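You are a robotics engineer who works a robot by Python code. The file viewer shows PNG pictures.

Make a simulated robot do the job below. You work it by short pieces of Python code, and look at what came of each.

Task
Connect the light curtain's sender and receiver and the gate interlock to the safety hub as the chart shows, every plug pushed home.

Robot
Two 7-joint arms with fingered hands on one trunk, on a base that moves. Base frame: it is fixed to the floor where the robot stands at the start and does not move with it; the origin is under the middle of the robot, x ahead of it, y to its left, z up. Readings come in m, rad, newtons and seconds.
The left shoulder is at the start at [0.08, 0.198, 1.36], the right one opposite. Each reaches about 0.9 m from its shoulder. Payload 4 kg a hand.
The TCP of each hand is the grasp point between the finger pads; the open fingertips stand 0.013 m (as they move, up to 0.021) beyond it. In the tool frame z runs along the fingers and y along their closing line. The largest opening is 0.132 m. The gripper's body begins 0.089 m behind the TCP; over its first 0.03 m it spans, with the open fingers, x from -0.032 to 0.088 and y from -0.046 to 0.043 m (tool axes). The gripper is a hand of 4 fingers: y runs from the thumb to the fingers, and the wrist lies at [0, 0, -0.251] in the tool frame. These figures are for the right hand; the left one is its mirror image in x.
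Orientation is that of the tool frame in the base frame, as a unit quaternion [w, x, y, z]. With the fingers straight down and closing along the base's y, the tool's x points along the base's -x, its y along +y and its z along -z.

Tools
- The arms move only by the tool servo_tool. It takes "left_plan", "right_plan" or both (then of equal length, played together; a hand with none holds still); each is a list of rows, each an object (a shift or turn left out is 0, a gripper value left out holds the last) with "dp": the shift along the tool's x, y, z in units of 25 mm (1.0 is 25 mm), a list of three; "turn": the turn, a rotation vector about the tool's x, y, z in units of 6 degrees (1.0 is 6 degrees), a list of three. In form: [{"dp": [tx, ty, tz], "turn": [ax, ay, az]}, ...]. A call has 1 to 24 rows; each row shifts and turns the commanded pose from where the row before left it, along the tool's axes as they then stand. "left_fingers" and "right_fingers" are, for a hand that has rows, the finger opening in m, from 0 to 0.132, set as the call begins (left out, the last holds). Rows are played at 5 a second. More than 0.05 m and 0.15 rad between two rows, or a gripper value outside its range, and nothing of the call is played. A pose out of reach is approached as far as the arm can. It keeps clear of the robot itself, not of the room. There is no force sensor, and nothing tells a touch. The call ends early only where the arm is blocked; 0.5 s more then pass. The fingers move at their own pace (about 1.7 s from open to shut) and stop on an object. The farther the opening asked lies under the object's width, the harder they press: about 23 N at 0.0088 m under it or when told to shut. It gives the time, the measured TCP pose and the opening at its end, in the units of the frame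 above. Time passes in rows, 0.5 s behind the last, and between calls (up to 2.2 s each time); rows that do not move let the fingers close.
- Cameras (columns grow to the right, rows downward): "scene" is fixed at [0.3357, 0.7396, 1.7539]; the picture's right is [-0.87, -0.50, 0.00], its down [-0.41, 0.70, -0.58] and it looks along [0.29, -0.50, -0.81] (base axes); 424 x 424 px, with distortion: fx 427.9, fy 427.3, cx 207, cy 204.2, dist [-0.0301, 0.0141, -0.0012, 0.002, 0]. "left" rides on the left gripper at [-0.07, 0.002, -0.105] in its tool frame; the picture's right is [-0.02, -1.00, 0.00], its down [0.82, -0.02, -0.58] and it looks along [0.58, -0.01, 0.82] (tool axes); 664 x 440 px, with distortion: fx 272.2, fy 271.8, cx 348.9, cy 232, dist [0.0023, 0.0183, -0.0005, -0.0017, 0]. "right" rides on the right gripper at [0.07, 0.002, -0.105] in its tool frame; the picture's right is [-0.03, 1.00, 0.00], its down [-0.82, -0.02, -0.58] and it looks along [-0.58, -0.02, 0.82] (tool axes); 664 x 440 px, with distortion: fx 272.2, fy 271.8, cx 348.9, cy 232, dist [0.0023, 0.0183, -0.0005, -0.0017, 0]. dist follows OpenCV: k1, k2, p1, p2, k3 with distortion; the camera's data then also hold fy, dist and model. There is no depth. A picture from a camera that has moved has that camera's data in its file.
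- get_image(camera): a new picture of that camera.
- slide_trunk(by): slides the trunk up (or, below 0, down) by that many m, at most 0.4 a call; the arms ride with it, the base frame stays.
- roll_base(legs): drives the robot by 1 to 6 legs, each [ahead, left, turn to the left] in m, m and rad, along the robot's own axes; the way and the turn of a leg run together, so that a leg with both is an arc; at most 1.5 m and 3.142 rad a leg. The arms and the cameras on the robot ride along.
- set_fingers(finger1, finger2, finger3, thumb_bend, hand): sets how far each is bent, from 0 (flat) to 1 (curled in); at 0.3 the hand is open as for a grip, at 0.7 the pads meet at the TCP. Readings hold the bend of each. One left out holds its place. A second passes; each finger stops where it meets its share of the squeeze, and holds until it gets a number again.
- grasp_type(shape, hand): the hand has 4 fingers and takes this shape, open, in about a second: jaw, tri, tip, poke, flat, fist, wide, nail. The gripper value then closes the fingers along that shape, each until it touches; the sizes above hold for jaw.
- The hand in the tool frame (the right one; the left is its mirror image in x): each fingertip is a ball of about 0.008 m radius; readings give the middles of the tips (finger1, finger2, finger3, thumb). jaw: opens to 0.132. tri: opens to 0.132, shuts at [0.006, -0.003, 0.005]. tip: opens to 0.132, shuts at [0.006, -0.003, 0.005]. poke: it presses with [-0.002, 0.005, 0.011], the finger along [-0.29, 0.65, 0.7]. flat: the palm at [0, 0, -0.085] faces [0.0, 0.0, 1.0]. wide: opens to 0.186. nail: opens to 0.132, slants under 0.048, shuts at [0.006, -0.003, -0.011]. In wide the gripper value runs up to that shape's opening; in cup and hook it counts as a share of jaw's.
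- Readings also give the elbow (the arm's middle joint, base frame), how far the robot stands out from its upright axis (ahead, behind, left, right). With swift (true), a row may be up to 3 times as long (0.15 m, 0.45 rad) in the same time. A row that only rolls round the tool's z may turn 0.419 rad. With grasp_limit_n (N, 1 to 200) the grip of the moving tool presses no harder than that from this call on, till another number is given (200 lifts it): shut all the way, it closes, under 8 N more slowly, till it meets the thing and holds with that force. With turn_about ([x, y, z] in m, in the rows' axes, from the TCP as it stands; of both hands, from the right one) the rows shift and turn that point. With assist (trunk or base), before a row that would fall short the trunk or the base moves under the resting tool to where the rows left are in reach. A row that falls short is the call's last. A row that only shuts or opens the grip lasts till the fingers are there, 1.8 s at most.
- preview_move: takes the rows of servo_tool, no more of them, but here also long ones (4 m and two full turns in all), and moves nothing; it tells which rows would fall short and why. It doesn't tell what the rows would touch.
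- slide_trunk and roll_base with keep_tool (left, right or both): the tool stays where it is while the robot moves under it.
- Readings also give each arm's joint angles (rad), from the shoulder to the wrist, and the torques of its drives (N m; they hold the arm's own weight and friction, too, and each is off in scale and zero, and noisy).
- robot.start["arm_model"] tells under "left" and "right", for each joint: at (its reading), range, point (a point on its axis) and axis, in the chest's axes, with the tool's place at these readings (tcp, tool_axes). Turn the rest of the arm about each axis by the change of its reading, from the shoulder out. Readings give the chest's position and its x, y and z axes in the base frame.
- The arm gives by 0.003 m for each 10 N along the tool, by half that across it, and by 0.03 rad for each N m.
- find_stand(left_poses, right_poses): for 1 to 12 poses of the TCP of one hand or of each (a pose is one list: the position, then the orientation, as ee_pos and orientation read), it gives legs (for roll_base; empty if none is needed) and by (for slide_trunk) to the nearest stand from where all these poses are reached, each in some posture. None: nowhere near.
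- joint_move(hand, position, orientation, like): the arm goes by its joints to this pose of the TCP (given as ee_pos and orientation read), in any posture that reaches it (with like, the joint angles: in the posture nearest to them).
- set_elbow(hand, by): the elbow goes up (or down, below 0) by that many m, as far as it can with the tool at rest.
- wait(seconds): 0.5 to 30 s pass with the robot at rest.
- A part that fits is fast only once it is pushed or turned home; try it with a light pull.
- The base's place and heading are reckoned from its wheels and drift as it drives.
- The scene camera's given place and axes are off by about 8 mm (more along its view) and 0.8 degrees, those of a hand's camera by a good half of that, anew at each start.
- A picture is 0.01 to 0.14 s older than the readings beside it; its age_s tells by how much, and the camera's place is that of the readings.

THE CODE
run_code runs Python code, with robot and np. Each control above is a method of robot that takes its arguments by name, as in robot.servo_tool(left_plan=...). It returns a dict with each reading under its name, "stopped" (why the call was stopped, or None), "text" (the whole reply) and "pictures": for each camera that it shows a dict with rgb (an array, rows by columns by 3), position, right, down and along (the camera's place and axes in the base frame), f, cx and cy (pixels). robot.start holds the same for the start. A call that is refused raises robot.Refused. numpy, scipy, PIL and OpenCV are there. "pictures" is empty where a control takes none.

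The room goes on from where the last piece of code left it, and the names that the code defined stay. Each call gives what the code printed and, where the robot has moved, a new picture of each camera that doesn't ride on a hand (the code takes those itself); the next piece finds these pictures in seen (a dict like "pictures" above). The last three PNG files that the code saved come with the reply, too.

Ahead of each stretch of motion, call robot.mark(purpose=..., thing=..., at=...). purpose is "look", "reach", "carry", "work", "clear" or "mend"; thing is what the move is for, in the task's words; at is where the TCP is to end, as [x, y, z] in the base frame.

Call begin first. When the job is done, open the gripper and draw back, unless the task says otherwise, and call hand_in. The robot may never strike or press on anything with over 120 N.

Request:
begin()

```text
The code runs in /workdir/runs/start0.
t: 0.0
left_ee_pos: [0.3479, 0.4015, 0.9861]
left_orientation: [-0.001, 0.0, 1.0, 0.001]
left_width: 0.1318
left_shape: jaw
left_bend: [0.3, 0.3, 0.3, 0.3]
left_fingertips: [[-0.0179, 0.0741, 0.005], [0.0176, 0.0737, 0.0051], [0.018, -0.0738, 0.0054], [-0.0176, -0.0746, 0.0051]]
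left_joint angles: [0.648, -0.705, 1.548, 1.148, 1.096, -2.639, 2.018]
left_joint torques: [0.3, 8.5, 9.6, 5.01, 0.05, -0.01, 0.06]
left_elbow: [0.1115, 0.2224, 1.1501]
right_ee_pos: [0.3896, -0.0015, 0.9867]
right_orientation: [0.0, 0.0, 1.0, -0.001]
right_width: 0.1321
right_shape: jaw
right_bend: [0.3, 0.3, 0.3, 0.3]
right_fingertips: [[0.018, 0.0741, 0.0056], [-0.0181, 0.0739, 0.0049], [-0.0182, -0.0739, 0.0052], [0.0175, -0.074, 0.0052]]
right_joint angles: [-0.565, -0.452, 1.316, 1.196, 1.847, 2.861, 0.841]
right_joint torques: [-0.18, 8.3, 11.88, 5.78, 0.02, 0.0, 0.01]
right_elbow: [0.1475, -0.1571, 1.1257]
trunk travel left (down, up): [-0.769, 0.071]
robot x, y, heading: [-0.0034, -0.0008, 0.003]
stands out: [0.449, 0.275, 0.484, 0.316]
chest position: [0.0012, 0.0015, 1.3589]
chest axes: [[1.0, 0.0, -0.0012], [0.0, 1.0, -0.0008], [0.0012, 0.0008, 1.0]]
at 0 s; pictures: scene
```

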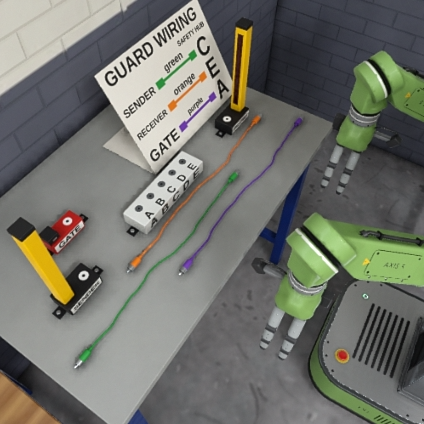

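```python
from PIL import Image
import cv2, json
print(robot.start.keys())
for k,v in robot.start.items():
    if k not in('pictures','text'): print(k,v)
def save(p,name,scale=2):
    im=Image.fromarray(p['rgb']); im=im.resize((im.width*scale,im.height*scale),Image.LANCZOS); im.save(name)
S=robot.get_image(camera='scene'); print(S.keys())
s0=S['pictures']['scene']; print({k:v for k,v in s0.items() if k!='rgb'})
save(s0,'scene.png',3)
l0=robot.get_image(camera='left')['pictures']['left']; save(l0,'l.png')
r0=robot.get_image(camera='right')['pictures']['right']; save(r0,'r.png')
print({k:v for k,v in l0.items() if k!='rgb'})
print({k:v for k,v in r0.items() if k!='rgb'})
```

```text
dict_keys(['stopped', 'text', 't', 'left_ee_pos', 'left_orientation', 'left_width', 'left_shape', 'left_bend', 'left_fingertips', 'left_joint angles', 'left_joint torques', 'left_elbow', 'right_ee_pos', 'right_orientation', 'right_width', 'right_shape', 'right_bend', 'right_fingertips', 'right_joint angles', 'right_joint torques', 'right_elbow', 'trunk travel left (down, up)', 'robot x, y, heading', 'stands out', 'chest position', 'chest axes', 'pictures', 'arm_model'])
stopped None
t 0.0
left_ee_pos [0.3479, 0.4015, 0.9861]
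left_orientation [-0.001, 0.0, 1.0, 0.001]
left_width 0.1318
left_shape jaw
left_bend [0.3, 0.3, 0.3, 0.3]
left_fingertips [[-0.0179, 0.0741, 0.005], [0.0176, 0.0737, 0.0051], [0.018, -0.0738, 0.0054], [-0.0176, -0.0746, 0.0051]]
left_joint angles [0.648, -0.705, 1.548, 1.148, 1.096, -2.639, 2.018]
left_joint torques [0.3, 8.5, 9.6, 5.01, 0.05, -0.01, 0.06]
left_elbow [0.1115, 0.2224, 1.1501]
right_ee_pos [0.3896, -0.0015, 0.9867]
right_orientation [0.0, 0.0, 1.0, -0.001]
right_width 0.1321
right_shape jaw
right_bend [0.3, 0.3, 0.3, 0.3]
right_fingertips [[0.018, 0.0741, 0.0056], [-0.0181, 0.0739, 0.0049], [-0.0182, -0.0739, 0.0052], [0.0175, -0.074, 0.0052]]
right_joint angles [-0.565, -0.452, 1.316, 1.196, 1.847, 2.861, 0.841]
right_joint torques [-0.18, 8.3, 11.88, 5.78, 0.02, 0.0, 0.01]
right_elbow [0.1475, -0.1571, 1.1257]
trunk travel left (down, up) [-0.769, 0.071]
robot x, y, heading [-0.0034, -0.0008, 0.003]
stands out [0.449, 0.275, 0.484, 0.316]
chest position [0.0012, 0.0015, 1.3589]
chest axes [[1.0, 0.0, -0.0012], [0.0, 1.0, -0.0008], [0.0012, 0.0008, 1.0]]
arm_model {'left': {'at': [0.64822, -0.70476, 1.54863, 1.14825, 1.09572, -2.63929, 2.0183], 'range': [[-1.8675, 1.8675], [-1.15192, 2.16421], [-0.45379, 1.65806], [0.03491, 2.56563], [-2.86234, 2.86234], [-2.86234, 2.86234], [-3.00197, 3.00197]], 'point': [[0.0782, 0.1964, 0.1004], [0.0783, 0.1965, 0.0004], [-0.0083, 0.1309, -0.1277], [0.111, 0.2212, -0.2122], [0.1937, 0.2839, -0.205], [0.3445, 0.3981, -0.1199], [0.3447, 0.3983, -0.1899]], 'axis': [[-0.0012, -0.0008, 1.0], [0.6038, -0.7971, 0.0001], [0.6038, -0.7971, 0.0001], [0.6038, -0.7971, 0.0001], [-0.7269, -0.5508, -0.4101], [-0.3762, -0.7818, 0.4972], [-0.0022, -0.0028, 1.0]], 'slides': [False, False, False, False, False, False, False], 'tcp': [0.3451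, 0.3988, -0.3713], 'tool_axes': [[-1.0, 0.0006, -0.0022], [0.0006, 1.0, 0.0028], [0.0022, 0.0028, -1.0]]}, 'right': {'at': [-0.56584, -0.45134, 1.31633, 1.19573, 1.84656, 2.86025, 0.84177], 'range': [[-1.8675, 1.8675], [-1.15192, 2.16421], [-0.45379, 1.65806], [0.03491, 2.56563], [-2.86234, 2.86234], [-2.86234, 2.86234], [-3.00197, 3.00197]], 'point': [[0.0782, -0.1986, 0.1001], [0.0783, -0.1986, 0.0001], [0.0167, -0.2377, -0.1511], [0.1444, -0.1566, -0.2324], [0.2314, -0.1013, -0.2181], [0.3858, -0.0032, -0.1202], [0.3859, -0.0032, -0.1902]], 'axis': [[0.0012, 0.0008, -1.0], [0.5362, -0.8441, 0.0], [0.5362, -0.8441, 0.0], [0.5362, -0.8441, 0.0], [0.7442, 0.4727, 0.4718], [0.5776, 0.6463, -0.4986], [0.0017, 0.0009, -1.0]], 'slides': [False, False, False, False, False, False, False], 'tcp': [0.3862, -0.003, -0.3716], 'tool_axes': [[-1.0, 0.0, -0.0016], [0.0, 1.0, 0.0009], [0.0017, 0.0009, -1.0]]}}
dict_keys(['stopped', 'text', 'taken', 'pictures'])
{'position': array([0.3357, 0.7396, 1.7539]), 'right': array([-0.8651, -0.5016,  0.    ]), 'down': array([-0.4079,  0.7034, -0.582 ]), 'along': array([ 0.292 , -0.5035, -0.8132]), 'f': 427.9, 'cx': 207.0, 'cy': 204.2, 'fy': 427.3, 'dist': array([-0.0301,  0.0141, -0.0012,  0.002 ,  0.    ]), 'model': 'radial', 'age_s': 0.093}
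{'position': array([0.4167, 0.403 , 1.0928]), 'right': array([ 2.460e-02, -9.997e-01, -6.000e-04]), 'down': array([-0.8156, -0.0204,  0.5782]), 'along': array([-0.5781, -0.0137, -0.8159]), 'f': 272.2, 'cx': 348.9, 'cy': 232.0, 'fy': 271.8, 'dist': array([ 0.0023,  0.0183, -0.0005, -0.0017,  0.    ]), 'model': 'radial', 'age_s': 0.094}
{'position': array([3.1880e-01, 3.0000e-04, 1.0916e+00]), 'right': array([ 2.640e-02,  9.997e-01, -8.000e-04]), 'down': array([ 0.8172, -0.0211,  0.5759]), 'along': array([ 0.5757, -0.0158, -0.8175]), 'f': 272.2, 'cx': 348.9, 'cy': 232.0, 'fy': 271.8, 'dist': array([ 0.0023,  0.0183, -0.0005, -0.0017,  0.    ]), 'model': 'radial', 'age_s': 0.107}
at 0 s; pictures: scene.png, l.png, r.png
```

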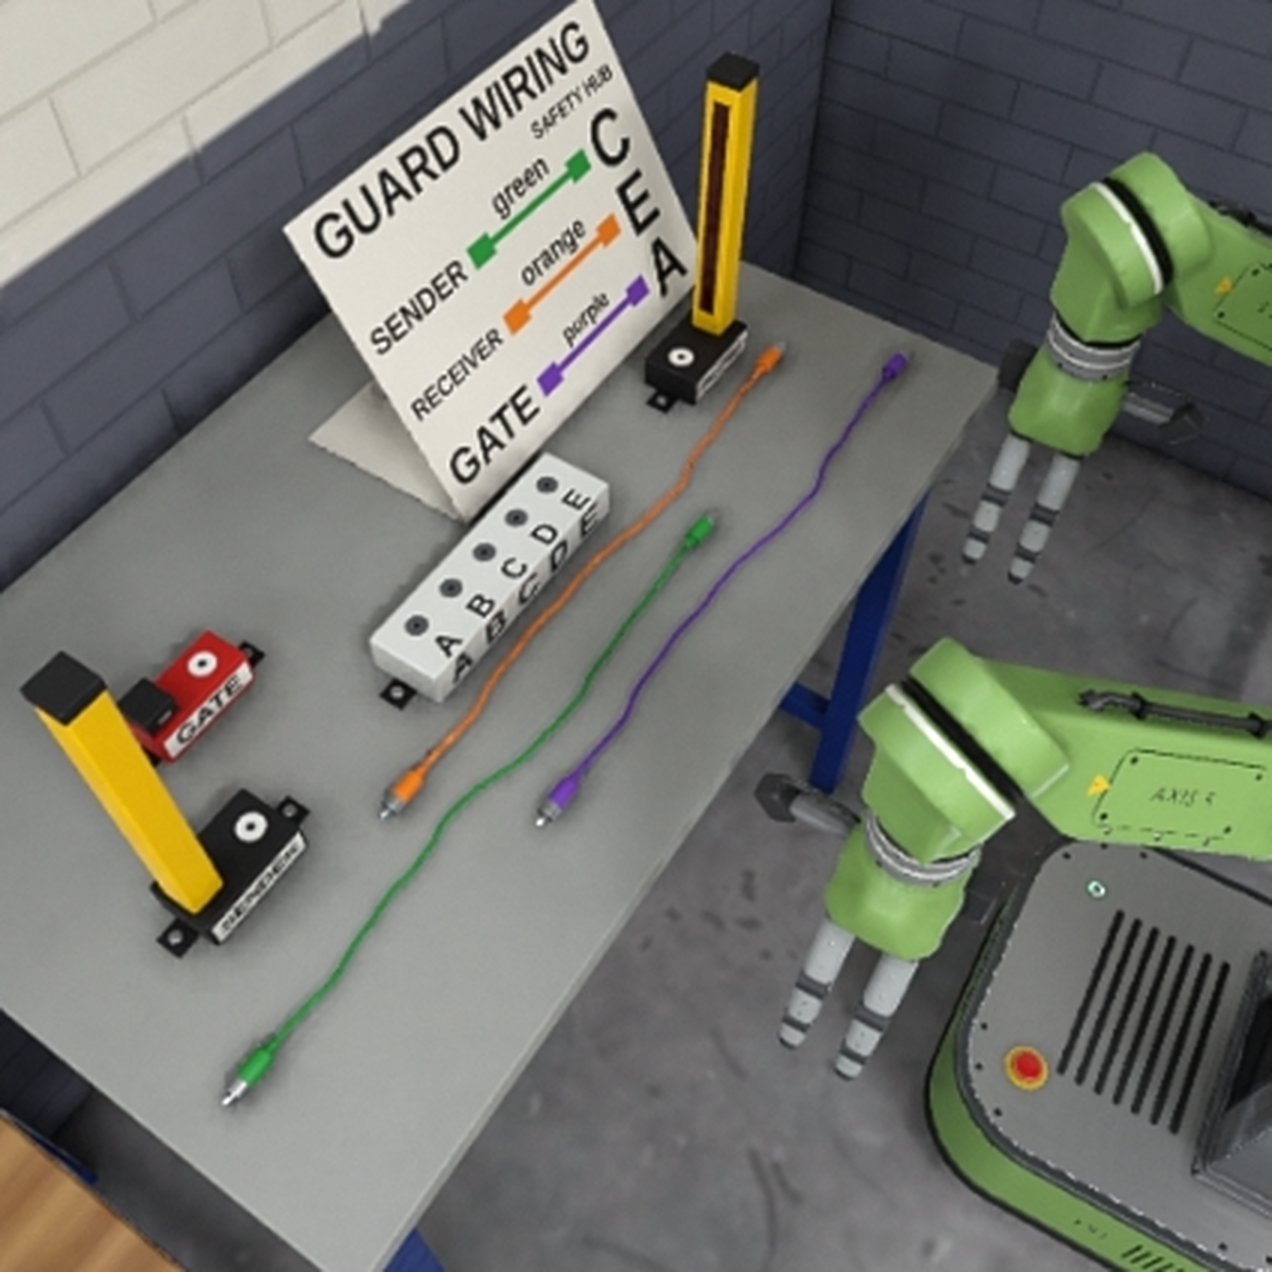

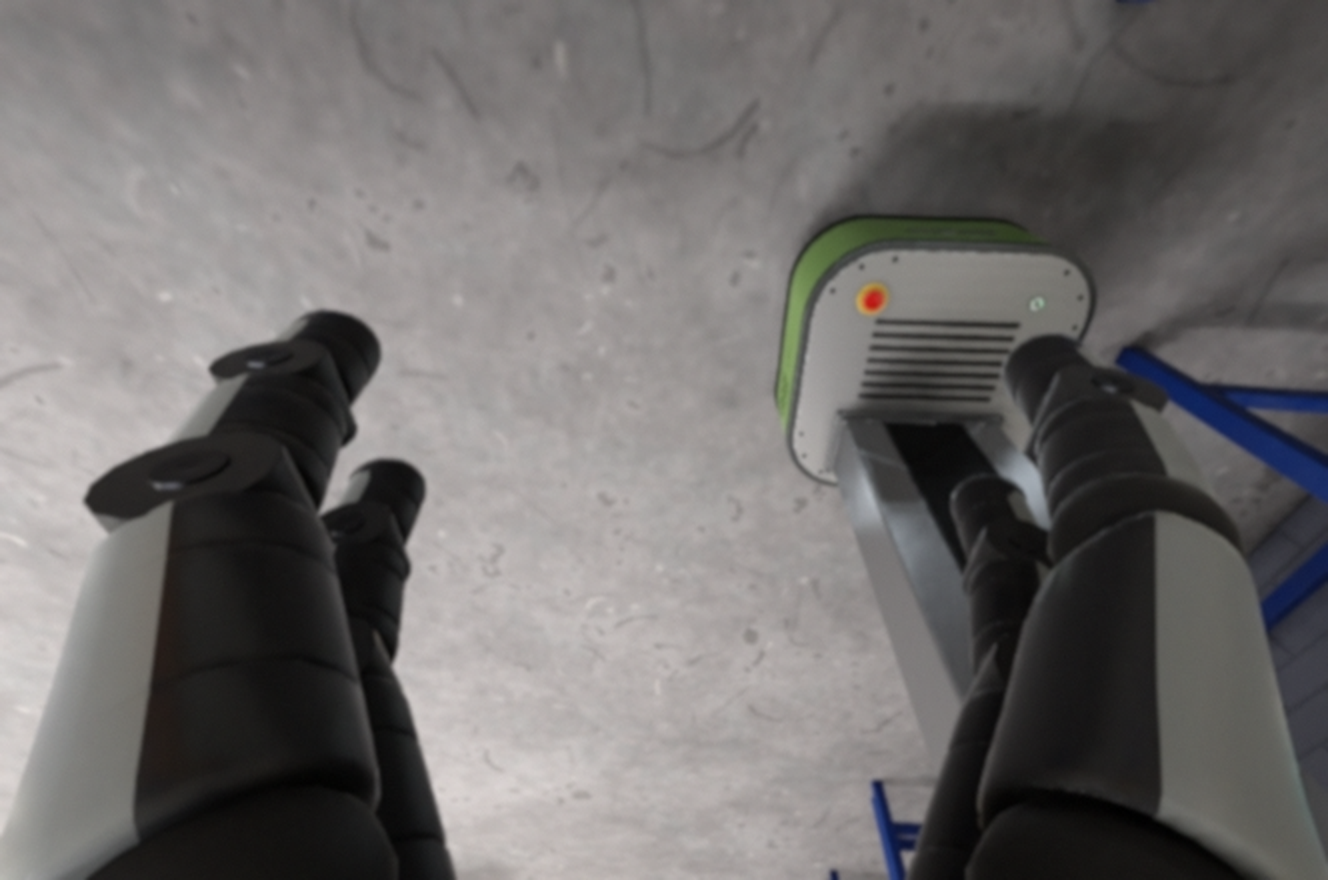

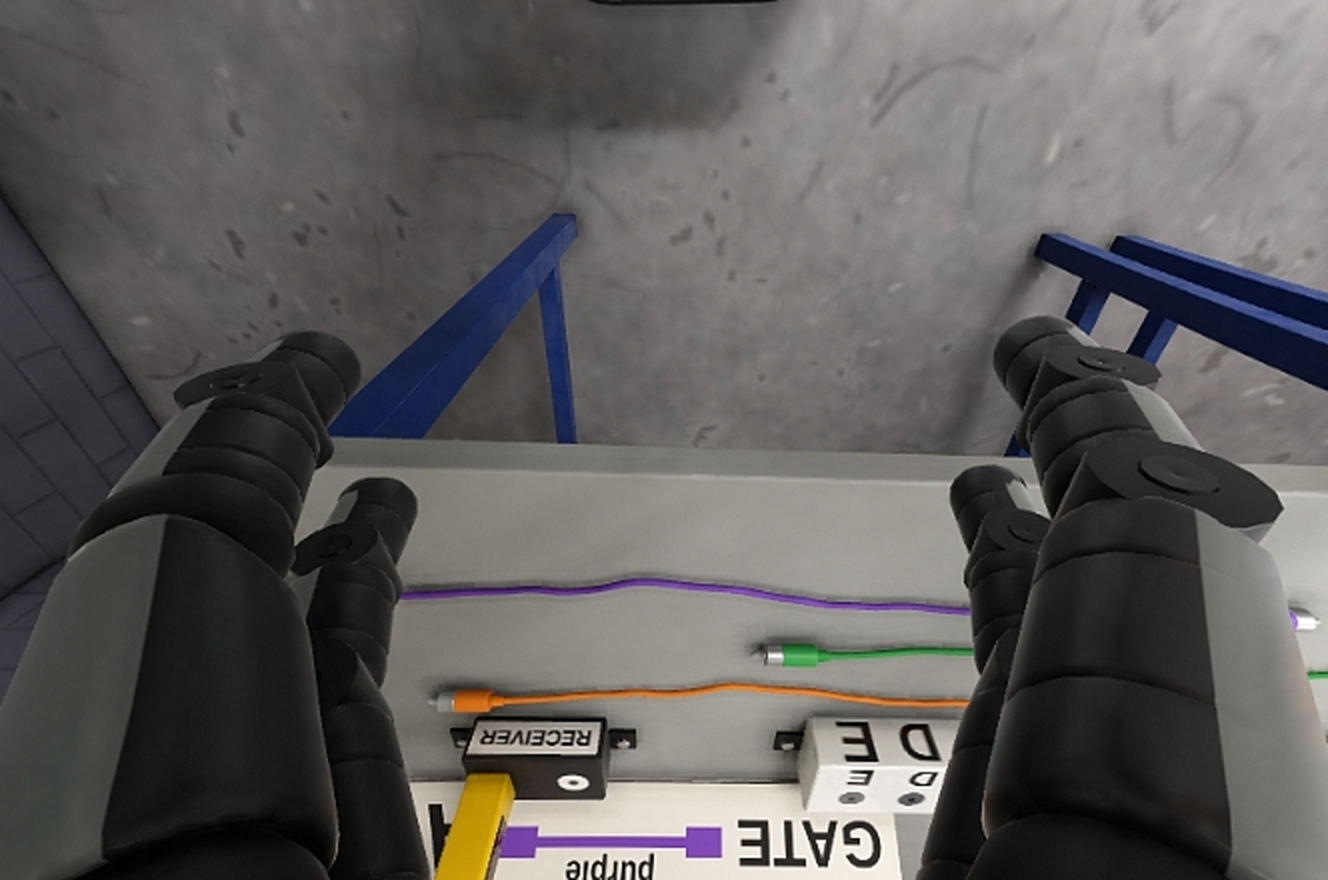

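```python
from scipy.spatial.transform import Rotation as Rot
def Kd(p):
    return np.array([[p['f'],0,p['cx']],[0,p.get('fy',p['f']),p['cy']],[0,0,1.]]), np.array(p.get('dist',np.zeros(5)),float)
def camR(p): return np.array([p['right'],p['down'],p['along']],float).T
def ray(p,uv):
    K,d=Kd(p); n=cv2.undistortPoints(np.array([[uv]],float),K,d)[0,0]
    v=camR(p)@np.array([n[0],n[1],1]); return np.array(p['position'],float),v/np.linalg.norm(v)
def proj(p,X):
    K,d=Kd(p); X=np.atleast_2d(np.array(X,float)); Xc=(X-p['position'])@camR(p)
    return cv2.projectPoints(Xc,np.zeros(3),np.zeros(3),K,d)[0][:,0].squeeze()
def onz(p,uv,z):
    o,v=ray(p,uv); return o+v*(z-o[2])/v[2]
def tri(obs):
    A=np.zeros((3,3));b=np.zeros(3);rs=[ray(p,uv) for p,uv in obs]
    for o,v in rs:
        M=np.eye(3)-np.outer(v,v);A+=M;b+=M@o
    X=np.linalg.solve(A,b)
    return X,[float(np.linalg.norm(np.cross(X-o,v))) for o,v in rs]
def crop(p,box,name,scale=6,grid=10,gamma=1.0):
    x0,y0,x1,y1=[int(b) for b in box]
    a=p['rgb']
    if gamma!=1: a=(255*(a/255.)**gamma).astype(np.uint8)
    im=Image.fromarray(a).crop((x0,y0,x1,y1)).resize(((x1-x0)*scale,(y1-y0)*scale),Image.BICUBIC)
    a=np.array(im)
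    if grid:
        for x in range((x0//grid+1)*grid,x1,grid):
            X=int((x-x0+.5)*scale); cv2.line(a,(X,0),(X,8),(255,0,0),1); 
            if x%(2*grid)==0: cv2.putText(a,str(x),(X-12,22),0,0.4,(255,0,0),1)
        for y in range((y0//grid+1)*grid,y1,grid):
            Y=int((y-y0+.5)*scale); cv2.line(a,(0,Y),(8,Y),(255,0,0),1)
            if y%(2*grid)==0: cv2.putText(a,str(y),(10,Y+4),0,0.4,(255,0,0),1)
    Image.fromarray(a).save(name); return a
crop(s0,(0,190,200,390),'a.png',6)
crop(s0,(110,80,320,250),'b.png',6)
crop(r0,(190,280,490,440),'c.png',4)
f3=lambda u,v:((u+.5)/3-.5,(v+.5)/3-.5)
f2=lambda u,v:((u+.5)/2-.5,(v+.5)/2-.5)
for n,a,b in [('recv',(680,356),(573,783)),('E',(547,484),(851,799)),('D',(516,517),(911,799)),('greenR',(699,530),(800,656)),('orangeR',(768,360),(472,701))]:
    print(n,tri([(s0,f3(*a)),(r0,f2(*b))]))
```

```text
recv (array([ 0.75738296, -0.10300922,  0.8846459 ]), [0.006718104477909284, 0.006718104477909345])
E (array([0.7785894 , 0.11035681, 0.89067896]), [0.004786837270809873, 0.004786837270809644])
D (array([0.78159377, 0.15713321, 0.89020707]), [0.004092673090945743, 0.004092673090945664])
greenR (array([0.6473799 , 0.06461592, 0.85560418]), [0.003479294212970406, 0.0034792942129705756])
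orangeR (array([ 0.69244868, -0.17302069,  0.85450891]), [0.007869049111349535, 0.007869049111349601])
at 0 s; pictures: a.png, b.png, c.png
```

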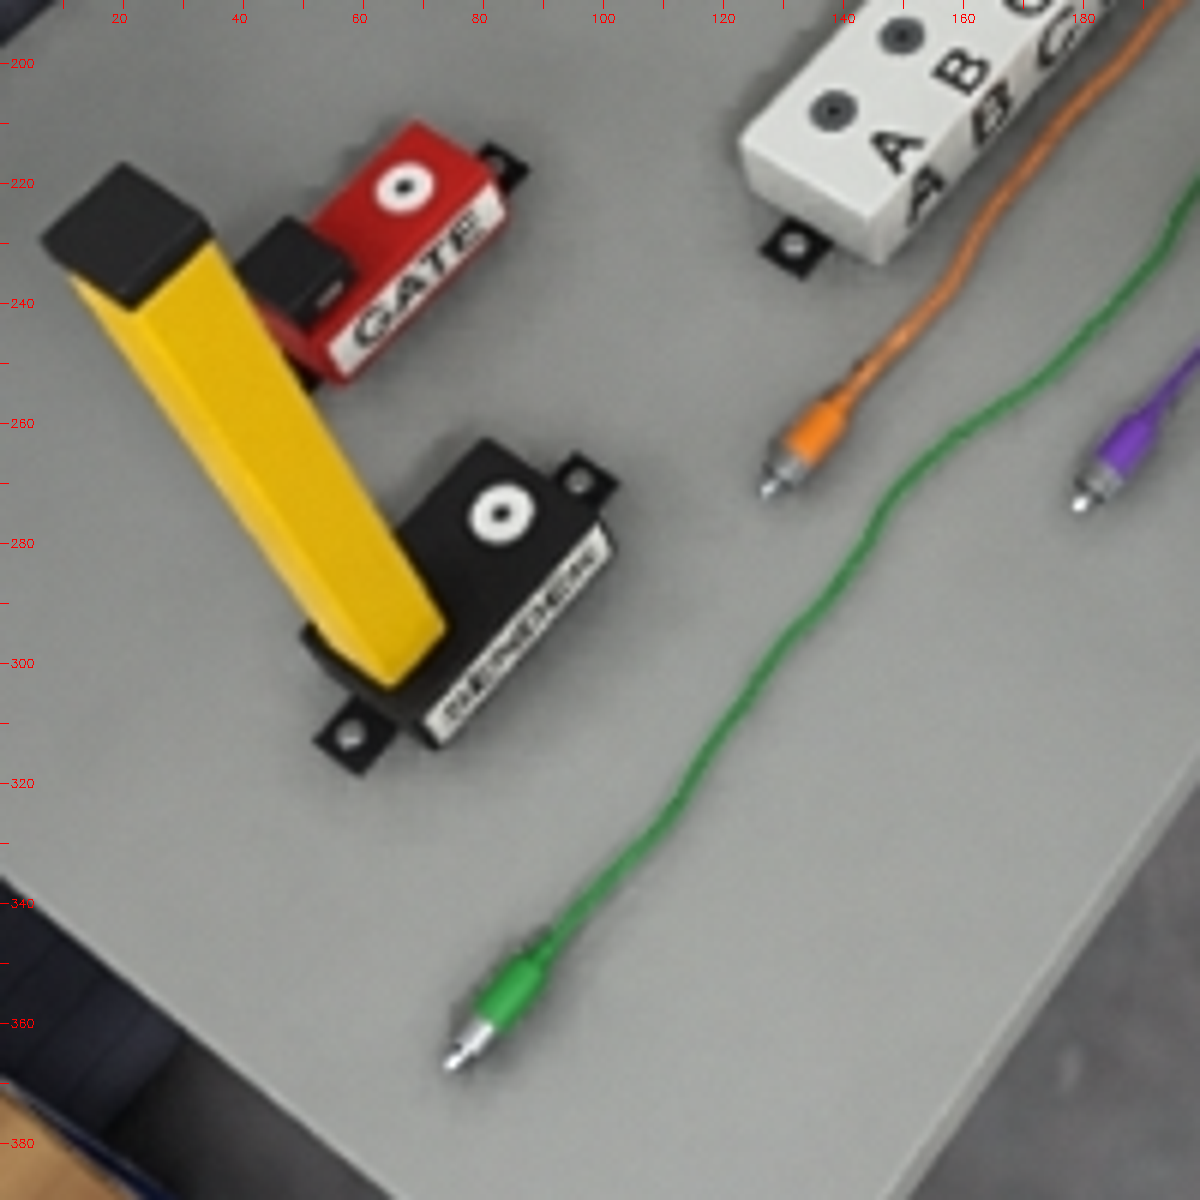

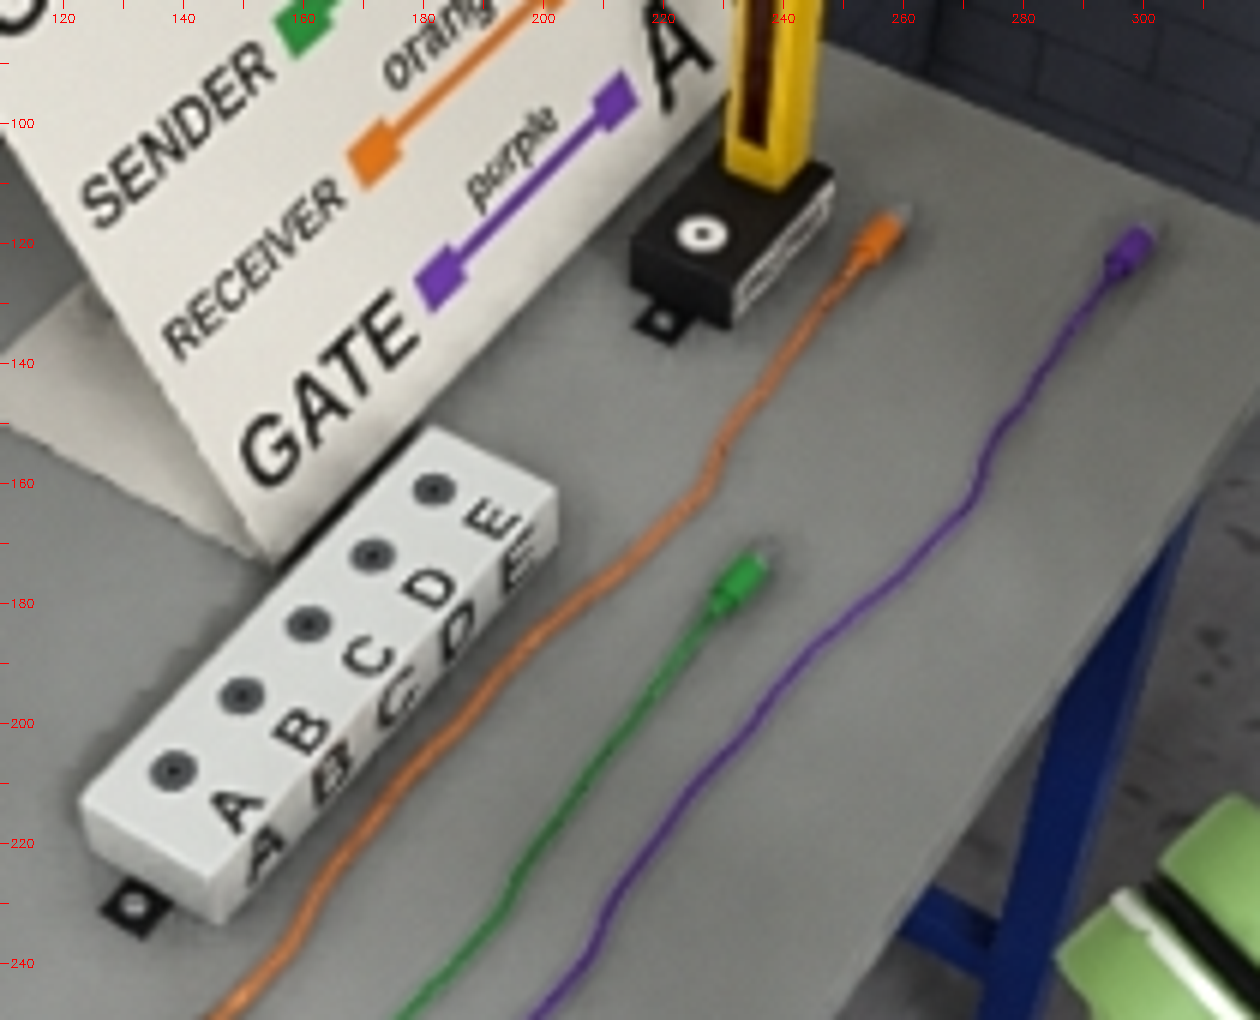

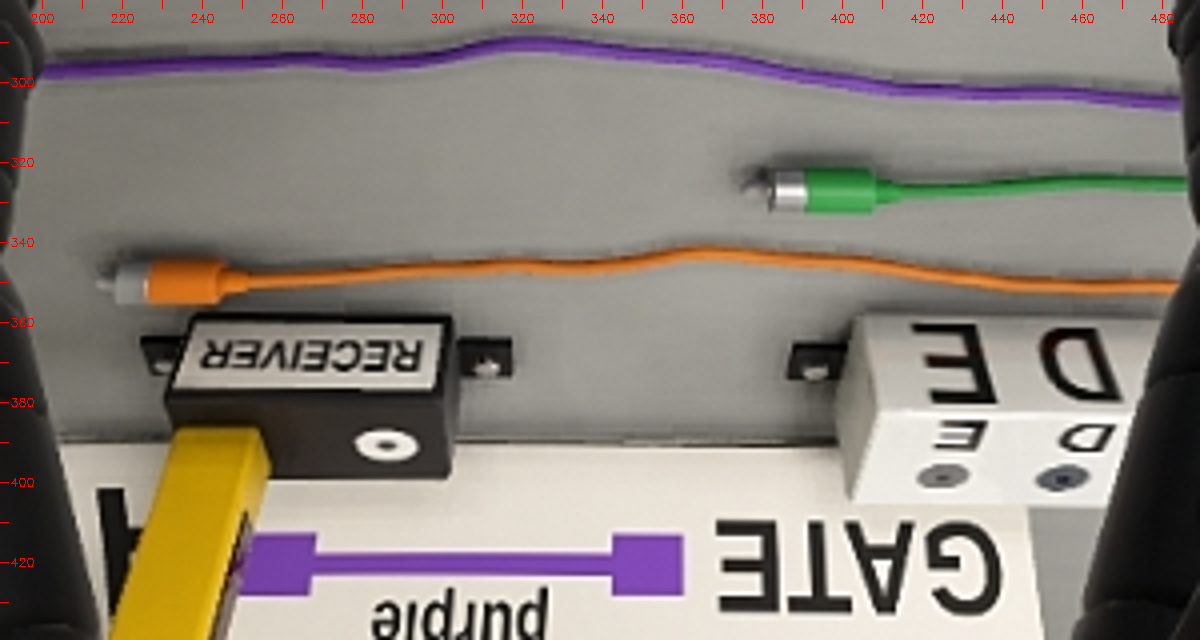

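```python
np.set_printoptions(precision=4,suppress=True)
A6=lambda u,v,x0=0,y0=190:((u+.5)/6-.5+x0,(v+.5)/6-.5+y0)
B6=lambda u,v:A6(u,v,110,80)
pts={'gate':(A6(404,187),.885),'sender':(A6(501,513),.885),'A':(B6(173,771),.89),'B':(B6(241,696),.89),'C':(B6(308,624),.89),'D':(B6(372,555),.89),'E':(B6(434,490),.89),'recv':(B6(702,233),.885),
'gL tip':(A6(450,1066),.855),'gL body':(A6(513,993),.855),'gL rear':(A6(545,950),.855),
'oL tip':(A6(765,492),.855),'oL body':(A6(815,432),.855),'oL rear':(A6(850,390),.855),
'pL tip':(A6(1078,505),.855),'pL body':(A6(1127,442),.855),'pL rear':(A6(1155,403),.855),
'gR':(B6(738,580),.855),'oR':(B6(878,237),.855),'pR':(B6(1130,248),.855),
'sender top':(A6(128,236),1.10),'sender base':(A6(380,640),.885),'gate head':(A6(295,268),.91),
'tbl corner R':(f3(995,370),.846),'tbl corner L':(f3(380,1262),.846),'tbl edge':(f3(0,1005),.846),'tbl edge2':(f3(0,590),.846),
'chart bl':(f3(462,520),.85),'hub c1':(B6(80,800),.89),'hub c2':(B6(215,878),.89),'hub c3':(B6(557,490),.89),'hub c4':(B6(433,425),.89)}
for k,(uv,z) in pts.items(): print(k,onz(s0,uv,z))
for z in (1.05,1.1,1.15,1.2): print(z,onz(s0,A6(128,236),z),onz(s0,f3(732,70),z), onz(s0,f3(285,230),z))
C4=lambda u,v:((u+.5)/4-.5+190,(v+.5)/4-.5+280)
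for n,uv in [('tip',(741,187)),('collar',(771,190)),('body0',(806,191)),('body1',(874,191)),('relief',(897,191)),('top',(840,169)),('bot',(840,213)),('otip',(97,284)),('ocol',(118,283)),('ob0',(148,281)),('ob1',(220,281)),('orel',(246,281))]:
    print(n,onz(r0,C4(*uv),.855))
```

```text
gate [0.9186 0.4164 0.885 ]
sender [0.7899 0.5104 0.885 ]
A [0.7866 0.3    0.89  ]
B [0.7842 0.254  0.89  ]
C [0.7813 0.2077 0.89  ]
D [0.7784 0.1616 0.89  ]
E [0.775 0.116 0.89 ]
recv [ 0.7529 -0.0936  0.885 ]
gL tip [0.6869 0.674  0.855 ]
gL body [0.6841 0.6438 0.855 ]
gL rear [0.6839 0.6264 0.855 ]
oL tip [0.7226 0.4435 0.855 ]
oL body [0.7211 0.4123 0.855 ]
oL rear [0.72   0.3899 0.855 ]
pL tip [0.6146 0.387  0.855 ]
pL body [0.6125 0.3542 0.855 ]
pL rear [0.612  0.3339 0.855 ]
gR [0.6453 0.0676 0.855 ]
oR [ 0.6895 -0.1641  0.855 ]
pR [ 0.5768 -0.2204  0.855 ]
sender top [0.8354 0.5525 1.1   ]
sender base [0.7953 0.5725 0.885 ]
gate head [0.9136 0.476  0.91  ]
tbl corner R [ 0.4882 -0.2726  0.846 ]
tbl corner L [0.539  0.7002 0.846 ]
tbl edge [0.8754 0.7032 0.846 ]
tbl edge2 [1.1531 0.433  0.846 ]
chart bl [0.8398 0.1622 0.85  ]
hub c1 [0.8111 0.331  0.89  ]
hub c2 [0.7415 0.3344 0.89  ]
hub c3 [0.7275 0.0885 0.89  ]
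hub c4 [0.7963 0.0829 0.89  ]
1.05 [0.8736 0.5382 1.05  ] [ 0.8229 -0.3129  1.05  ] [1.0448 0.0974 1.05  ]
1.1 [0.8354 0.5525 1.1   ] [ 0.7883 -0.2382  1.1   ] [0.9945 0.143  1.1   ]
1.15 [0.7972 0.5668 1.15  ] [ 0.7537 -0.1634  1.15  ] [0.9441 0.1886 1.15  ]
1.2 [0.759  0.5811 1.2   ] [ 0.7191 -0.0886  1.2   ] [0.8937 0.2342 1.2   ]
tip [0.6491 0.0281 0.855 ]
collar [0.6511 0.0387 0.855 ]
body0 [0.652  0.0511 0.855 ]
body1 [0.6526 0.0751 0.855 ]
relief [0.6528 0.0832 0.855 ]
top [0.6399 0.0621 0.855 ]
bot [0.6652 0.0642 0.855 ]
otip [ 0.7016 -0.2156  0.855 ]
ocol [ 0.7013 -0.2075  0.855 ]
ob0 [ 0.7004 -0.1958  0.855 ]
ob1 [ 0.7014 -0.1687  0.855 ]
orel [ 0.7017 -0.1589  0.855 ]
at 0 s; pictures: none, as the robot has not moved
```

```python
from scipy.optimize import least_squares
AM=robot.start['arm_model']
def q2R(q): return Rot.from_quat([q[1],q[2],q[3],q[0]]).as_matrix()
def R2q(R):
    x,y,z,w=Rot.from_matrix(R).as_quat(); return [w,x,y,z]
def fk(h,q,allp=False):
    m=AM[h]; R=np.eye(3); t=np.zeros(3); P=[]
    for i in range(7):
        a=np.array(m['axis'][i]); a/=np.linalg.norm(a); p=np.array(m['point'][i])
        P.append(R@p+t)
        Ri=Rot.from_rotvec(a*(q[i]-m['at'][i])).as_matrix()
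        t=R@(p-Ri@p)+t; R=R@Ri
    T=np.array(m['tool_axes']).T; U,_,V=np.linalg.svd(T); T=U@V
    if allp: return R@np.array(m['tcp'])+t,R@T,np.array(P)
    return R@np.array(m['tcp'])+t,R@T
def ik(h,p,R,q0,chest,w=0.01):
    lo,hi=np.array(AM[h]['range']).T; q0=np.clip(q0,lo+1e-4,hi-1e-4)
    def f(q):
        pp,RR=fk(h,q); return np.r_[(pp+chest-p)*3,Rot.from_matrix(RR@R.T).as_rotvec(),w*(q-q0)]
    r=least_squares(f,q0,bounds=(lo,hi),max_nfev=60); return r.x,np.linalg.norm(r.fun[:6])
def Rpick(h,u):
    # pin points away from the camera side
    u=np.array([u[0],u[1],0.]);u/=np.linalg.norm(u); x=u if h=='left' else -u; z=np.array([0,0,-1.]); return np.array([x,np.cross(z,x),z]).T
def Rins(h,yaw):
    z=np.array([np.cos(yaw),np.sin(yaw),0]); x=np.array([0,0,-1.]) if h=='left' else np.array([0,0,1.]); return np.array([x,np.cross(z,x),z]).T
def interp(p0,R0,p1,R1,n):
    rv=Rot.from_matrix(R1@R0.T).as_rotvec()
    return [(p0+(p1-p0)*s,Rot.from_rotvec(rv*s).as_matrix()@R0) for s in np.linspace(0,1,n+1)[1:]]
chest=np.array([0.19,0.2,1.359])
def run(h,way,q):
    p,R=fk(h,q); p=p+chest
    for n,p1,R1 in way:
        p1=np.array(p1); e=0; qs=[]
        for pp,RR in interp(p,R,p1,R1,10):
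            q,er=ik(h,pp,RR,q,chest); e=max(e,er); qs.append(q)
        p,R=p1,R1; P=fk(h,q,True)[2]+chest
        print(h,n,np.round(q,2),'err %.3f'%e,'elbow',P[3].round(2),'minj6 %.2f'%np.abs(np.array(qs)[:,5]).min())
    return q
d=np.radians
run('right',[('oR',(.692,-.155,.86),Rpick('right',(0,-1))),('recv',(.755,-.098,.925),Rins('right',d(-25))),('gR',(.647,.083,.86),Rpick('right',(0,-1))),('C',(.781,.208,.93),Rins('right',d(10))),('pR',(.577,-.2,.86),Rpick('right',(0,-1))),('A',(.787,.3,.93),Rins('right',d(15)))],np.array(AM['right']['at']))
run('left',[('oL',(.721,.395,.86),Rpick('left',(0,1))),('E',(.776,.113,.93),Rins('left',d(-15))),('gL',(.684,.63,.86),Rpick('left',(0,1))),('snd',(.79,.51,.925),Rins('left',d(25))),('pL',(.6125,.337,.86),Rpick('left',(0,1))),('gate',(.919,.416,.925),Rins('left',d(0)))],np.array(AM['left']['at']))
# base footprint and legs
for n,uv,z in [('base front',(690,2),0.1),('legR',(565,218),0),('legL',(1050,238),0),('leg2',(1125,240),0)]: print(n,onz(r0,f2(*uv),z))
for n,uv,z in [('base fl',(800,250),0.1),('base side',(778,400),0.1),('base r',(1095,300),0.2),('leg',(1128,355),0)]: print(n,onz(l0,f2(*uv),z))
```

```text
right oR [0.35 0.16 0.41 1.25 2.3  2.29 1.95] err 0.000 elbow [ 0.41 -0.05  1.07] minj6 2.29
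right recv [ 0.9   0.12 -0.17  2.57  2.86  2.43  3.  ] err 1.200 elbow [ 0.3  -0.04  1.02] minj6 1.79
right gR [-0.21  0.27 -0.2   1.89  2.12  2.55  2.33] err 1.027 elbow [0.36 0.02 1.03] minj6 1.76
right C [ 0.18  0.27 -0.21  2.42  2.86  2.32  3.  ] err 1.234 elbow [ 0.36 -0.01  1.03] minj6 1.88
right pR [ 0.58  0.24 -0.25  1.98  2.09  2.58  1.52] err 1.019 elbow [ 0.33 -0.04  1.03] minj6 1.96
right A [-0.03  0.35 -0.21  2.3   2.86  2.21  3.  ] err 1.300 elbow [0.39 0.   1.04] minj6 1.99
left oL [-0.    0.03  0.71  1.01  0.77 -2.18  0.77] err 0.000 elbow [0.41 0.4  1.09] minj6 2.18
left E [-0.64  0.1  -0.21  1.66 -1.22 -0.41  3.  ] err 0.134 elbow [0.3  0.38 1.02] minj6 0.24
left gL [ 0.51  0.49 -0.12  1.46  0.85 -2.32  0.34] err 0.002 elbow [0.42 0.48 1.07] minj6 0.18
left snd [ 0.02  0.11 -0.42  1.68  1.01  0.53  0.34] err 0.002 elbow [0.27 0.4  1.02] minj6 0.12
left pL [-0.17  0.26 -0.41  2.12  1.06 -2.59  1.23] err 0.004 elbow [0.32 0.39 1.03] minj6 0.19
left gate [ 0.07  0.34 -0.22  1.21  2.86 -0.29 -1.16] err 0.024 elbow [0.38 0.4  1.04] minj6 0.25
base front [ 0.2337 -0.0088  0.1   ]
legR [ 0.5214 -0.2528  0.    ]
legL [0.5817 0.6575 0.    ]
leg2 [0.5909 0.7979 0.    ]
base fl [0.177  0.2199 0.1   ]
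base side [-0.1194  0.226   0.1   ]
base r [ 0.1324 -0.2576  0.2   ]
leg [-0.0476 -0.5286  0.    ]
at 0 s; pictures: none, as the robot has not moved
```

```python
def wrist_tab(h):
    q=np.array(AM[h]['at']); out=[]
    # make the forearm horizontal and along +x
    def f(v):
        qq=q.copy(); qq[0]=v[0]; qq[3]=v[1]; qq[5]=0
        return fk(h,qq)[1][:,2]-np.array([1,0,0])
    v=least_squares(f,[0,1.]).x; q[0],q[3]=v
    print(h,'straight',q[:4].round(2))
    cases=[('pick pin-y',Rpick(h,(0,-1))),('pick pin+y',Rpick(h,(0,1))),('pick pin-x',Rpick(h,(-1,0)))]+[('ins %d'%a,Rins(h,d(a))) for a in(-90,-45,45,90)]+[('ins up30',Rot.from_rotvec([0,-d(30),0]).as_matrix()@Rins(h,0))]
    for n,R in cases:
        sols=[]
        for s in (1,-1):
            for a in(-2,0,2):
              for b in (-2,0,2):
                def g(w):
                    qq=q.copy(); qq[4:]=w; return Rot.from_matrix(fk(h,qq)[1]@R.T).as_rotvec()
                r=least_squares(g,[a,s*1.5,b]); w=(r.x+np.pi)%(2*np.pi)-np.pi
                if r.cost<1e-8 and not any(np.allclose(w,x,atol=.02) for x in sols): sols.append(w)
        print('  ',n,[x.round(2) for x in sorted(sols,key=lambda x:-x[1])])
wrist_tab('right'); wrist_tab('left')
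```

```text
right straight [ 0.   -0.45  1.32  0.7 ]
   pick pin-y [array([2.52, 1.91, 2.53]), array([ 0.61, -1.91,  0.62])]
   pick pin+y [array([ 2.52,  1.91, -0.62]), array([ 0.61, -1.91, -2.53])]
   pick pin-x [array([ 2.52,  1.91, -2.19]), array([ 0.61, -1.91,  2.19])]
   ins -90 [array([ 0.95,  1.91, -0.62]), array([-0.96, -1.91, -2.53])]
   ins -45 [array([ 1.33,  0.92, -0.24]), array([-1.33, -0.92, -2.9 ])]
   ins 45 [array([-1.81,  0.92,  2.9 ]), array([ 1.81, -0.92,  0.24])]
   ins 90 [array([-2.19,  1.91,  2.53]), array([ 2.19, -1.91,  0.62])]
   ins up30 [array([-0.16,  0.61,  1.42]), array([-2.99, -0.61, -1.42])]
left straight [-0.   -0.7   1.55  0.73]
   pick pin-y [array([ 2.53,  1.91, -0.62]), array([ 0.62, -1.91, -2.53])]
   pick pin+y [array([2.53, 1.91, 2.53]), array([ 0.62, -1.91,  0.62])]
   pick pin-x [array([ 2.53,  1.91, -2.19]), array([ 0.62, -1.91,  2.19])]
   ins -90 [array([-2.19,  1.91,  2.53]), array([ 2.19, -1.91,  0.62])]
   ins -45 [array([-1.81,  0.92,  2.9 ]), array([ 1.81, -0.92,  0.24])]
   ins 45 [array([ 1.33,  0.92, -0.24]), array([-1.33, -0.92, -2.9 ])]
   ins 90 [array([ 0.96,  1.91, -0.62]), array([-0.95, -1.91, -2.53])]
   ins up30 [array([-0.15,  0.61,  1.42]), array([-2.99, -0.61, -1.42])]
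at 0 s; pictures: none, as the robot has not moved
```

```python
chest=np.array([0.225,0.2,1.359])
def show(h,n,p,R,q0):
    q,e=ik(h,np.array(p),R,np.array(q0),chest,0.02); q,e=ik(h,np.array(p),R,q,chest,0.002); P=fk(h,q,True)[2]+chest
    fa=P[5]-P[3]
    print(h,n,q.round(2),'err %.3f'%e,'elbow',P[3].round(2),'wrist',P[5].round(2),'slope %.0f'%np.degrees(np.arcsin(fa[2]/np.linalg.norm(fa)))); return q
qa=show('right','oL',(.721,.395,.86),Rpick('right',(0,1)),[-.7,.3,.6,.8,2.4,2.1,-1.3])
qb=show('right','E',(.776,.113,.93),Rins('right',d(-5)),[-.4,-.3,.4,1.0,.5,.8,.7])
qc=show('right','oR',(.692,-.155,.86),Rpick('right',(0,-1)),[.3,0,.6,1.1,.7,-2.1,.9])
qd=show('right','recv',(.755,-.098,.925),Rins('right',d(-20)),[0,-.3,.4,1.0,0,.6,1.4])
qe=show('right','gR',(.647,.083,.86),Rpick('right',(0,-1)),[-.3,0,.6,1.1,.7,-2.1,.4])
qf=show('right','C',(.781,.208,.93),Rins('right',d(10)),[-.5,-.3,.4,1.0,.5,.8,.7])
qg=show('right','pR',(.577,-.2,.86),Rpick('right',(0,-1)),[.5,-.3,.8,1.1,.7,-2.1,1.2])
qh=show('right','A',(.787,.3,.93),Rins('right',d(15)),[-.7,-.3,.4,1.0,.5,.8,.7])
qi=show('left','gL',(.684,.63,.86),Rpick('left',(0,1)),[.5,0,.6,1.1,.7,-2.1,1.1])
qj=show('left','snd',(.79,.51,.925),Rins('left',d(20)),[0,-.3,.4,1.0,0,.6,1.4])
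qk=show('left','pL',(.6125,.337,.86),Rpick('left',(0,1)),[0,-.3,.8,1.1,.7,-2.1,.6])
ql=show('left','gate',(.919,.416,.925),Rins('left',d(0)),[0,0,.4,.6,0,.6,1.4])
a=cv2.resize(s0['rgb'],None,fx=3,fy=3,interpolation=cv2.INTER_CUBIC)
for h in('left','right'):
    p,R,P=fk(h,np.array(AM[h]['at']),True); P=np.vstack([P,p])+robot.start['chest position']
    for X in P[3:]:
        uv=proj(s0,X); dep=(X-s0['position'])@s0['along']; c=tuple(((uv+.5)*3).astype(int))
        cv2.circle(a,c,4,(255,0,0),-1); cv2.circle(a,c,int(3*428*.05/dep),(255,0,0),1)
Image.fromarray(a).save('a.png')
```

```text
right oL [-0.76  0.76  0.17  0.58  2.57  1.83  0.18] err 0.000 elbow [0.5  0.19 1.17] wrist [0.72 0.4  1.11] slope -10
right E [-0.54 -0.53  0.69  1.11  0.98  0.8   0.28] err 0.000 elbow [ 0.28 -0.01  1.05] wrist [0.53 0.13 0.93] slope -24
right oR [ 0.38 -0.06  0.66  1.22  0.83 -2.29  0.45] err 0.000 elbow [ 0.41 -0.04  1.07] wrist [ 0.69 -0.16  1.11] slope 7
right recv [ 0.06 -0.7   0.78  1.12  0.56  0.53  0.79] err 0.000 elbow [0.25 0.01 1.07] wrist [ 0.52 -0.01  0.92] slope -27
right gR [-0.23 -0.4   0.9   1.3   0.82 -2.27  1.06] err 0.000 elbow [0.35 0.01 1.07] wrist [0.65 0.08 1.11] slope 7
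right C [-0.62 -0.45  0.67  1.06  0.87  0.61  0.46] err 0.000 elbow [0.3  0.   1.05] wrist [0.53 0.16 0.93] slope -23
right pR [ 0.64 -0.4   0.82  1.41  0.86 -2.32  0.22] err 0.000 elbow [ 0.33 -0.02  1.07] wrist [ 0.58 -0.2   1.11] slope 8
right A [-0.77 -0.25  0.63  0.89  0.91  0.68  0.39] err 0.000 elbow [0.34 0.04 1.05] wrist [0.54 0.23 0.93] slope -24
left gL [ 0.55  0.07  0.56  1.16  0.81 -2.26  0.26] err 0.000 elbow [0.42 0.47 1.08] wrist [0.68 0.63 1.11] slope 6
left snd [ 0.11 -0.58  0.77  1.04  0.51  0.48  0.86] err 0.000 elbow [0.28 0.39 1.06] wrist [0.55 0.42 0.92] slope -26
left pL [-0.19 -0.61  1.05  1.33  0.79 -2.22  0.98] err 0.000 elbow [0.31 0.4  1.08] wrist [0.61 0.34 1.11] slope 5
left gate [ 0.05 -0.13  0.62  0.73 -0.26  0.4   1.62] err 0.000 elbow [0.39 0.4  1.06] wrist [0.67 0.42 0.92] slope -26
at 0 s; pictures: a.png
```

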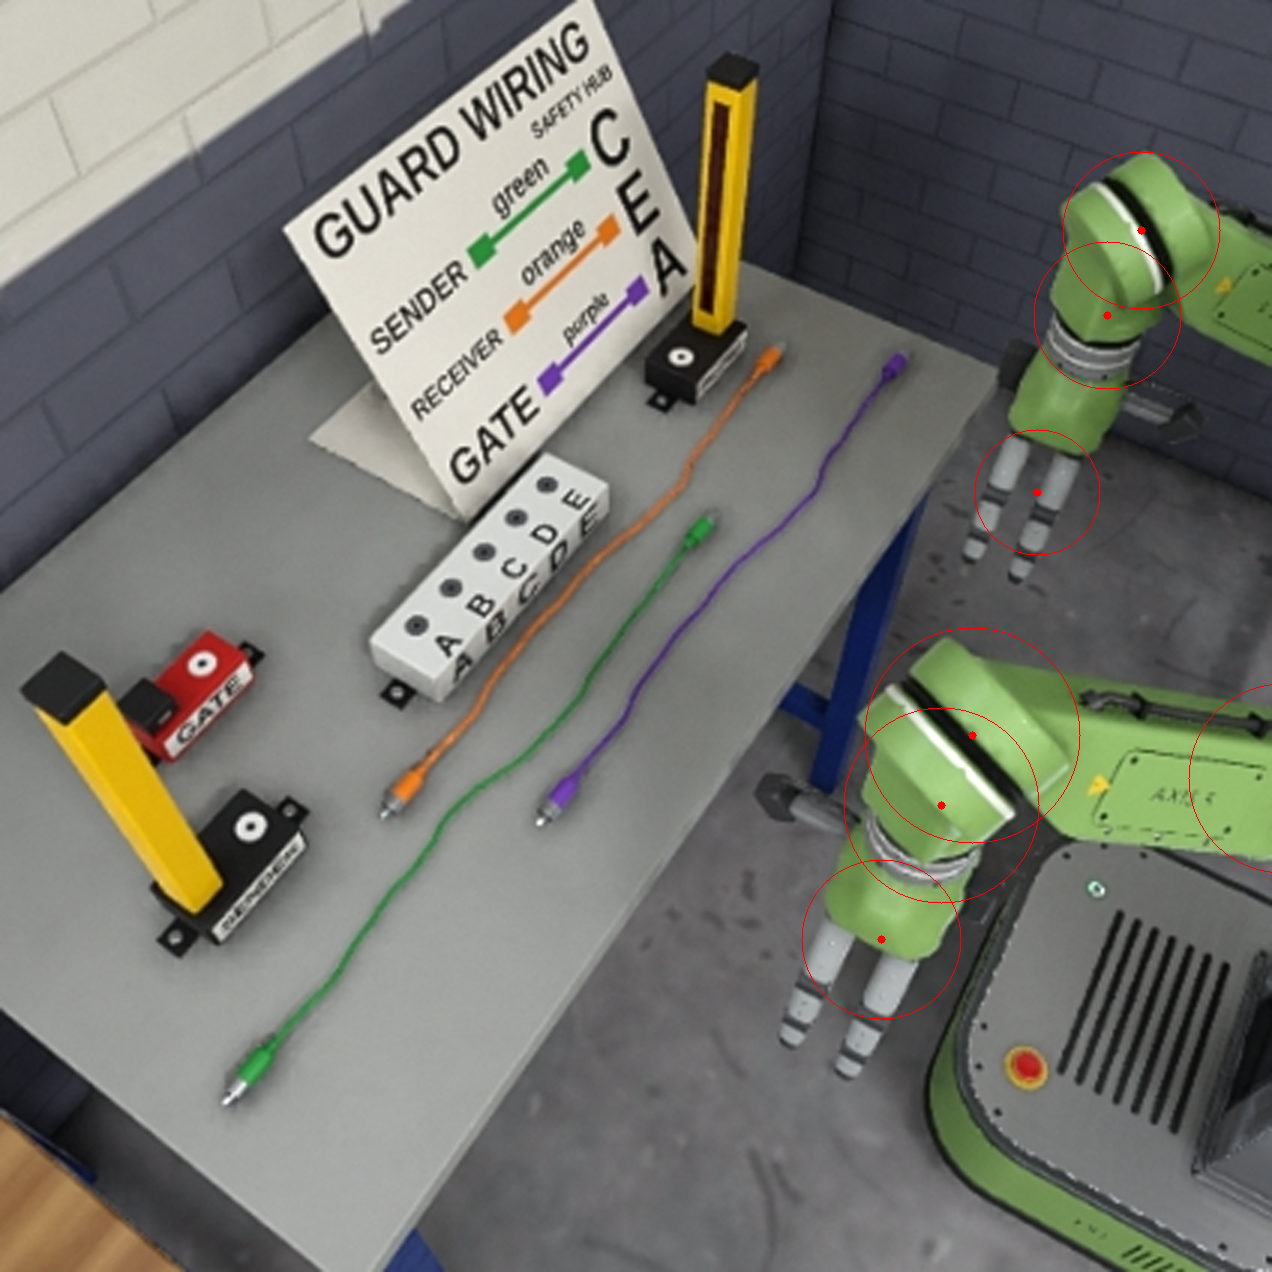

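```python
ST=dict(robot.start); LOG=[]
def upd(r):
    for k,v in r.items():
        if k not in('pictures','text'): ST[k]=v
    if r.get('stopped'): print('STOPPED:',r['stopped'])
    return r
def pose(h): return np.array(ST[h+'_ee_pos'],float),q2R(ST[h+'_orientation'])
def stat(h):
    p,R=pose(h); print(h,'t',ST['t'],'p',p,'z',R[:,2],'x',R[:,0],'w',ST[h+'_width'],'\n  q',ST[h+'_joint angles'],'tau',ST[h+'_joint torques'],'elbow',ST[h+'_elbow'],'chest',ST['chest position'],'\n  tips',ST[h+'_fingertips'],ST[h+'_bend'])
IM={}
def snap(h,name):
    r=robot.get_image(camera=h); p=r['pictures'][h]
    if h!='scene':
        p['tcp'],p['R']=pose(h); p['tips']=np.array(ST[h+'_fingertips'])
    p['cam']=h; IM[name]=p; return p
r0['tcp'],r0['R']=pose('right'); r0['cam']='right'; r0['tips']=np.array(ST['right_fingertips']); IM['r0']=r0
l0['tcp'],l0['R']=pose('left'); l0['cam']='left'; l0['tips']=np.array(ST['left_fingertips']); IM['l0']=l0
robot.mark(purpose='reach',thing="the orange lead's plug for the safety hub",at=[0.72,0.395,0.86])
r=upd(robot.roll_base(legs=[[0.225,0.2,0.0]])); print(r['text'])
r1=snap('right','r1'); save(r1,'r.png'); l1=snap('left','l1'); save(l1,'l.png')
print({k:v for k,v in r1.items() if k!='rgb'})
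```

```text
t: 3.3
left_ee_pos: [0.5743, 0.5962, 0.9861]
left_orientation: [-0.002, 0.001, 1.0, -0.002]
left_width: 0.1318
left_shape: jaw
left_bend: [0.3, 0.3, 0.3, 0.3]
left_fingertips: [[-0.0179, 0.0741, 0.005], [0.0176, 0.0737, 0.0051], [0.018, -0.0738, 0.0054], [-0.0176, -0.0746, 0.0051]]
left_joint angles: [0.648, -0.681, 1.52, 1.175, 1.15, -2.704, 2.073]
left_joint torques: [0.2, 8.17, 9.93, 4.93, 0.12, -0.08, -0.07]
left_elbow: [0.3404, 0.419, 1.1404]
right_ee_pos: [0.6151, 0.1954, 0.9861]
right_orientation: [-0.002, 0.002, 1.0, -0.002]
right_width: 0.1321
right_shape: jaw
right_bend: [0.3, 0.3, 0.3, 0.3]
right_fingertips: [[0.018, 0.0741, 0.0056], [-0.0181, 0.0739, 0.0049], [-0.0182, -0.0739, 0.0052], [0.0175, -0.074, 0.0052]]
right_joint angles: [-0.565, -0.463, 1.353, 1.168, 1.857, 2.85, 0.85]
right_joint torques: [-0.72, 7.81, 12.27, 6.1, -0.06, 0.11, 0.04]
right_elbow: [0.3681, 0.0395, 1.1272]
trunk travel left (down, up): [-0.766, 0.074]
robot x, y, heading: [0.2241, 0.194, -0.002]
stands out: [0.452, 0.275, 0.485, 0.315]
chest position: [0.227, 0.1996, 1.3565]
chest axes: [[1.0, -0.0032, -0.0024], [0.0032, 1.0, -0.002], [0.0025, 0.0019, 1.0]]
{'position': array([0.5457, 0.197 , 1.0909]), 'right': array([ 0.0288,  0.9996, -0.0025]), 'down': array([ 0.8177, -0.0221,  0.5751]), 'along': array([ 0.5749, -0.0187, -0.8181]), 'f': 272.2, 'cx': 348.9, 'cy': 232.0, 'fy': 271.8, 'dist': array([ 0.0023,  0.0183, -0.0005, -0.0017,  0.    ]), 'model': 'radial', 'age_s': 0.087, 'tcp': array([0.6151, 0.1954, 0.9861]), 'R': array([[-1.   ,  0.004, -0.004],
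       [ 0.004,  1.   , -0.004],
       [ 0.004, -0.004, -1.   ]]), 'tips': array([[ 0.018 ,  0.0741,  0.0056],
       [-0.0181,  0.0739,  0.0049],
       [-0.0182, -0.0739,  0.0052],
       [ 0.0175, -0.074 ,  0.0052]]), 'cam': 'right'}
at 3 s; pictures: scene, r.png, l.png
```

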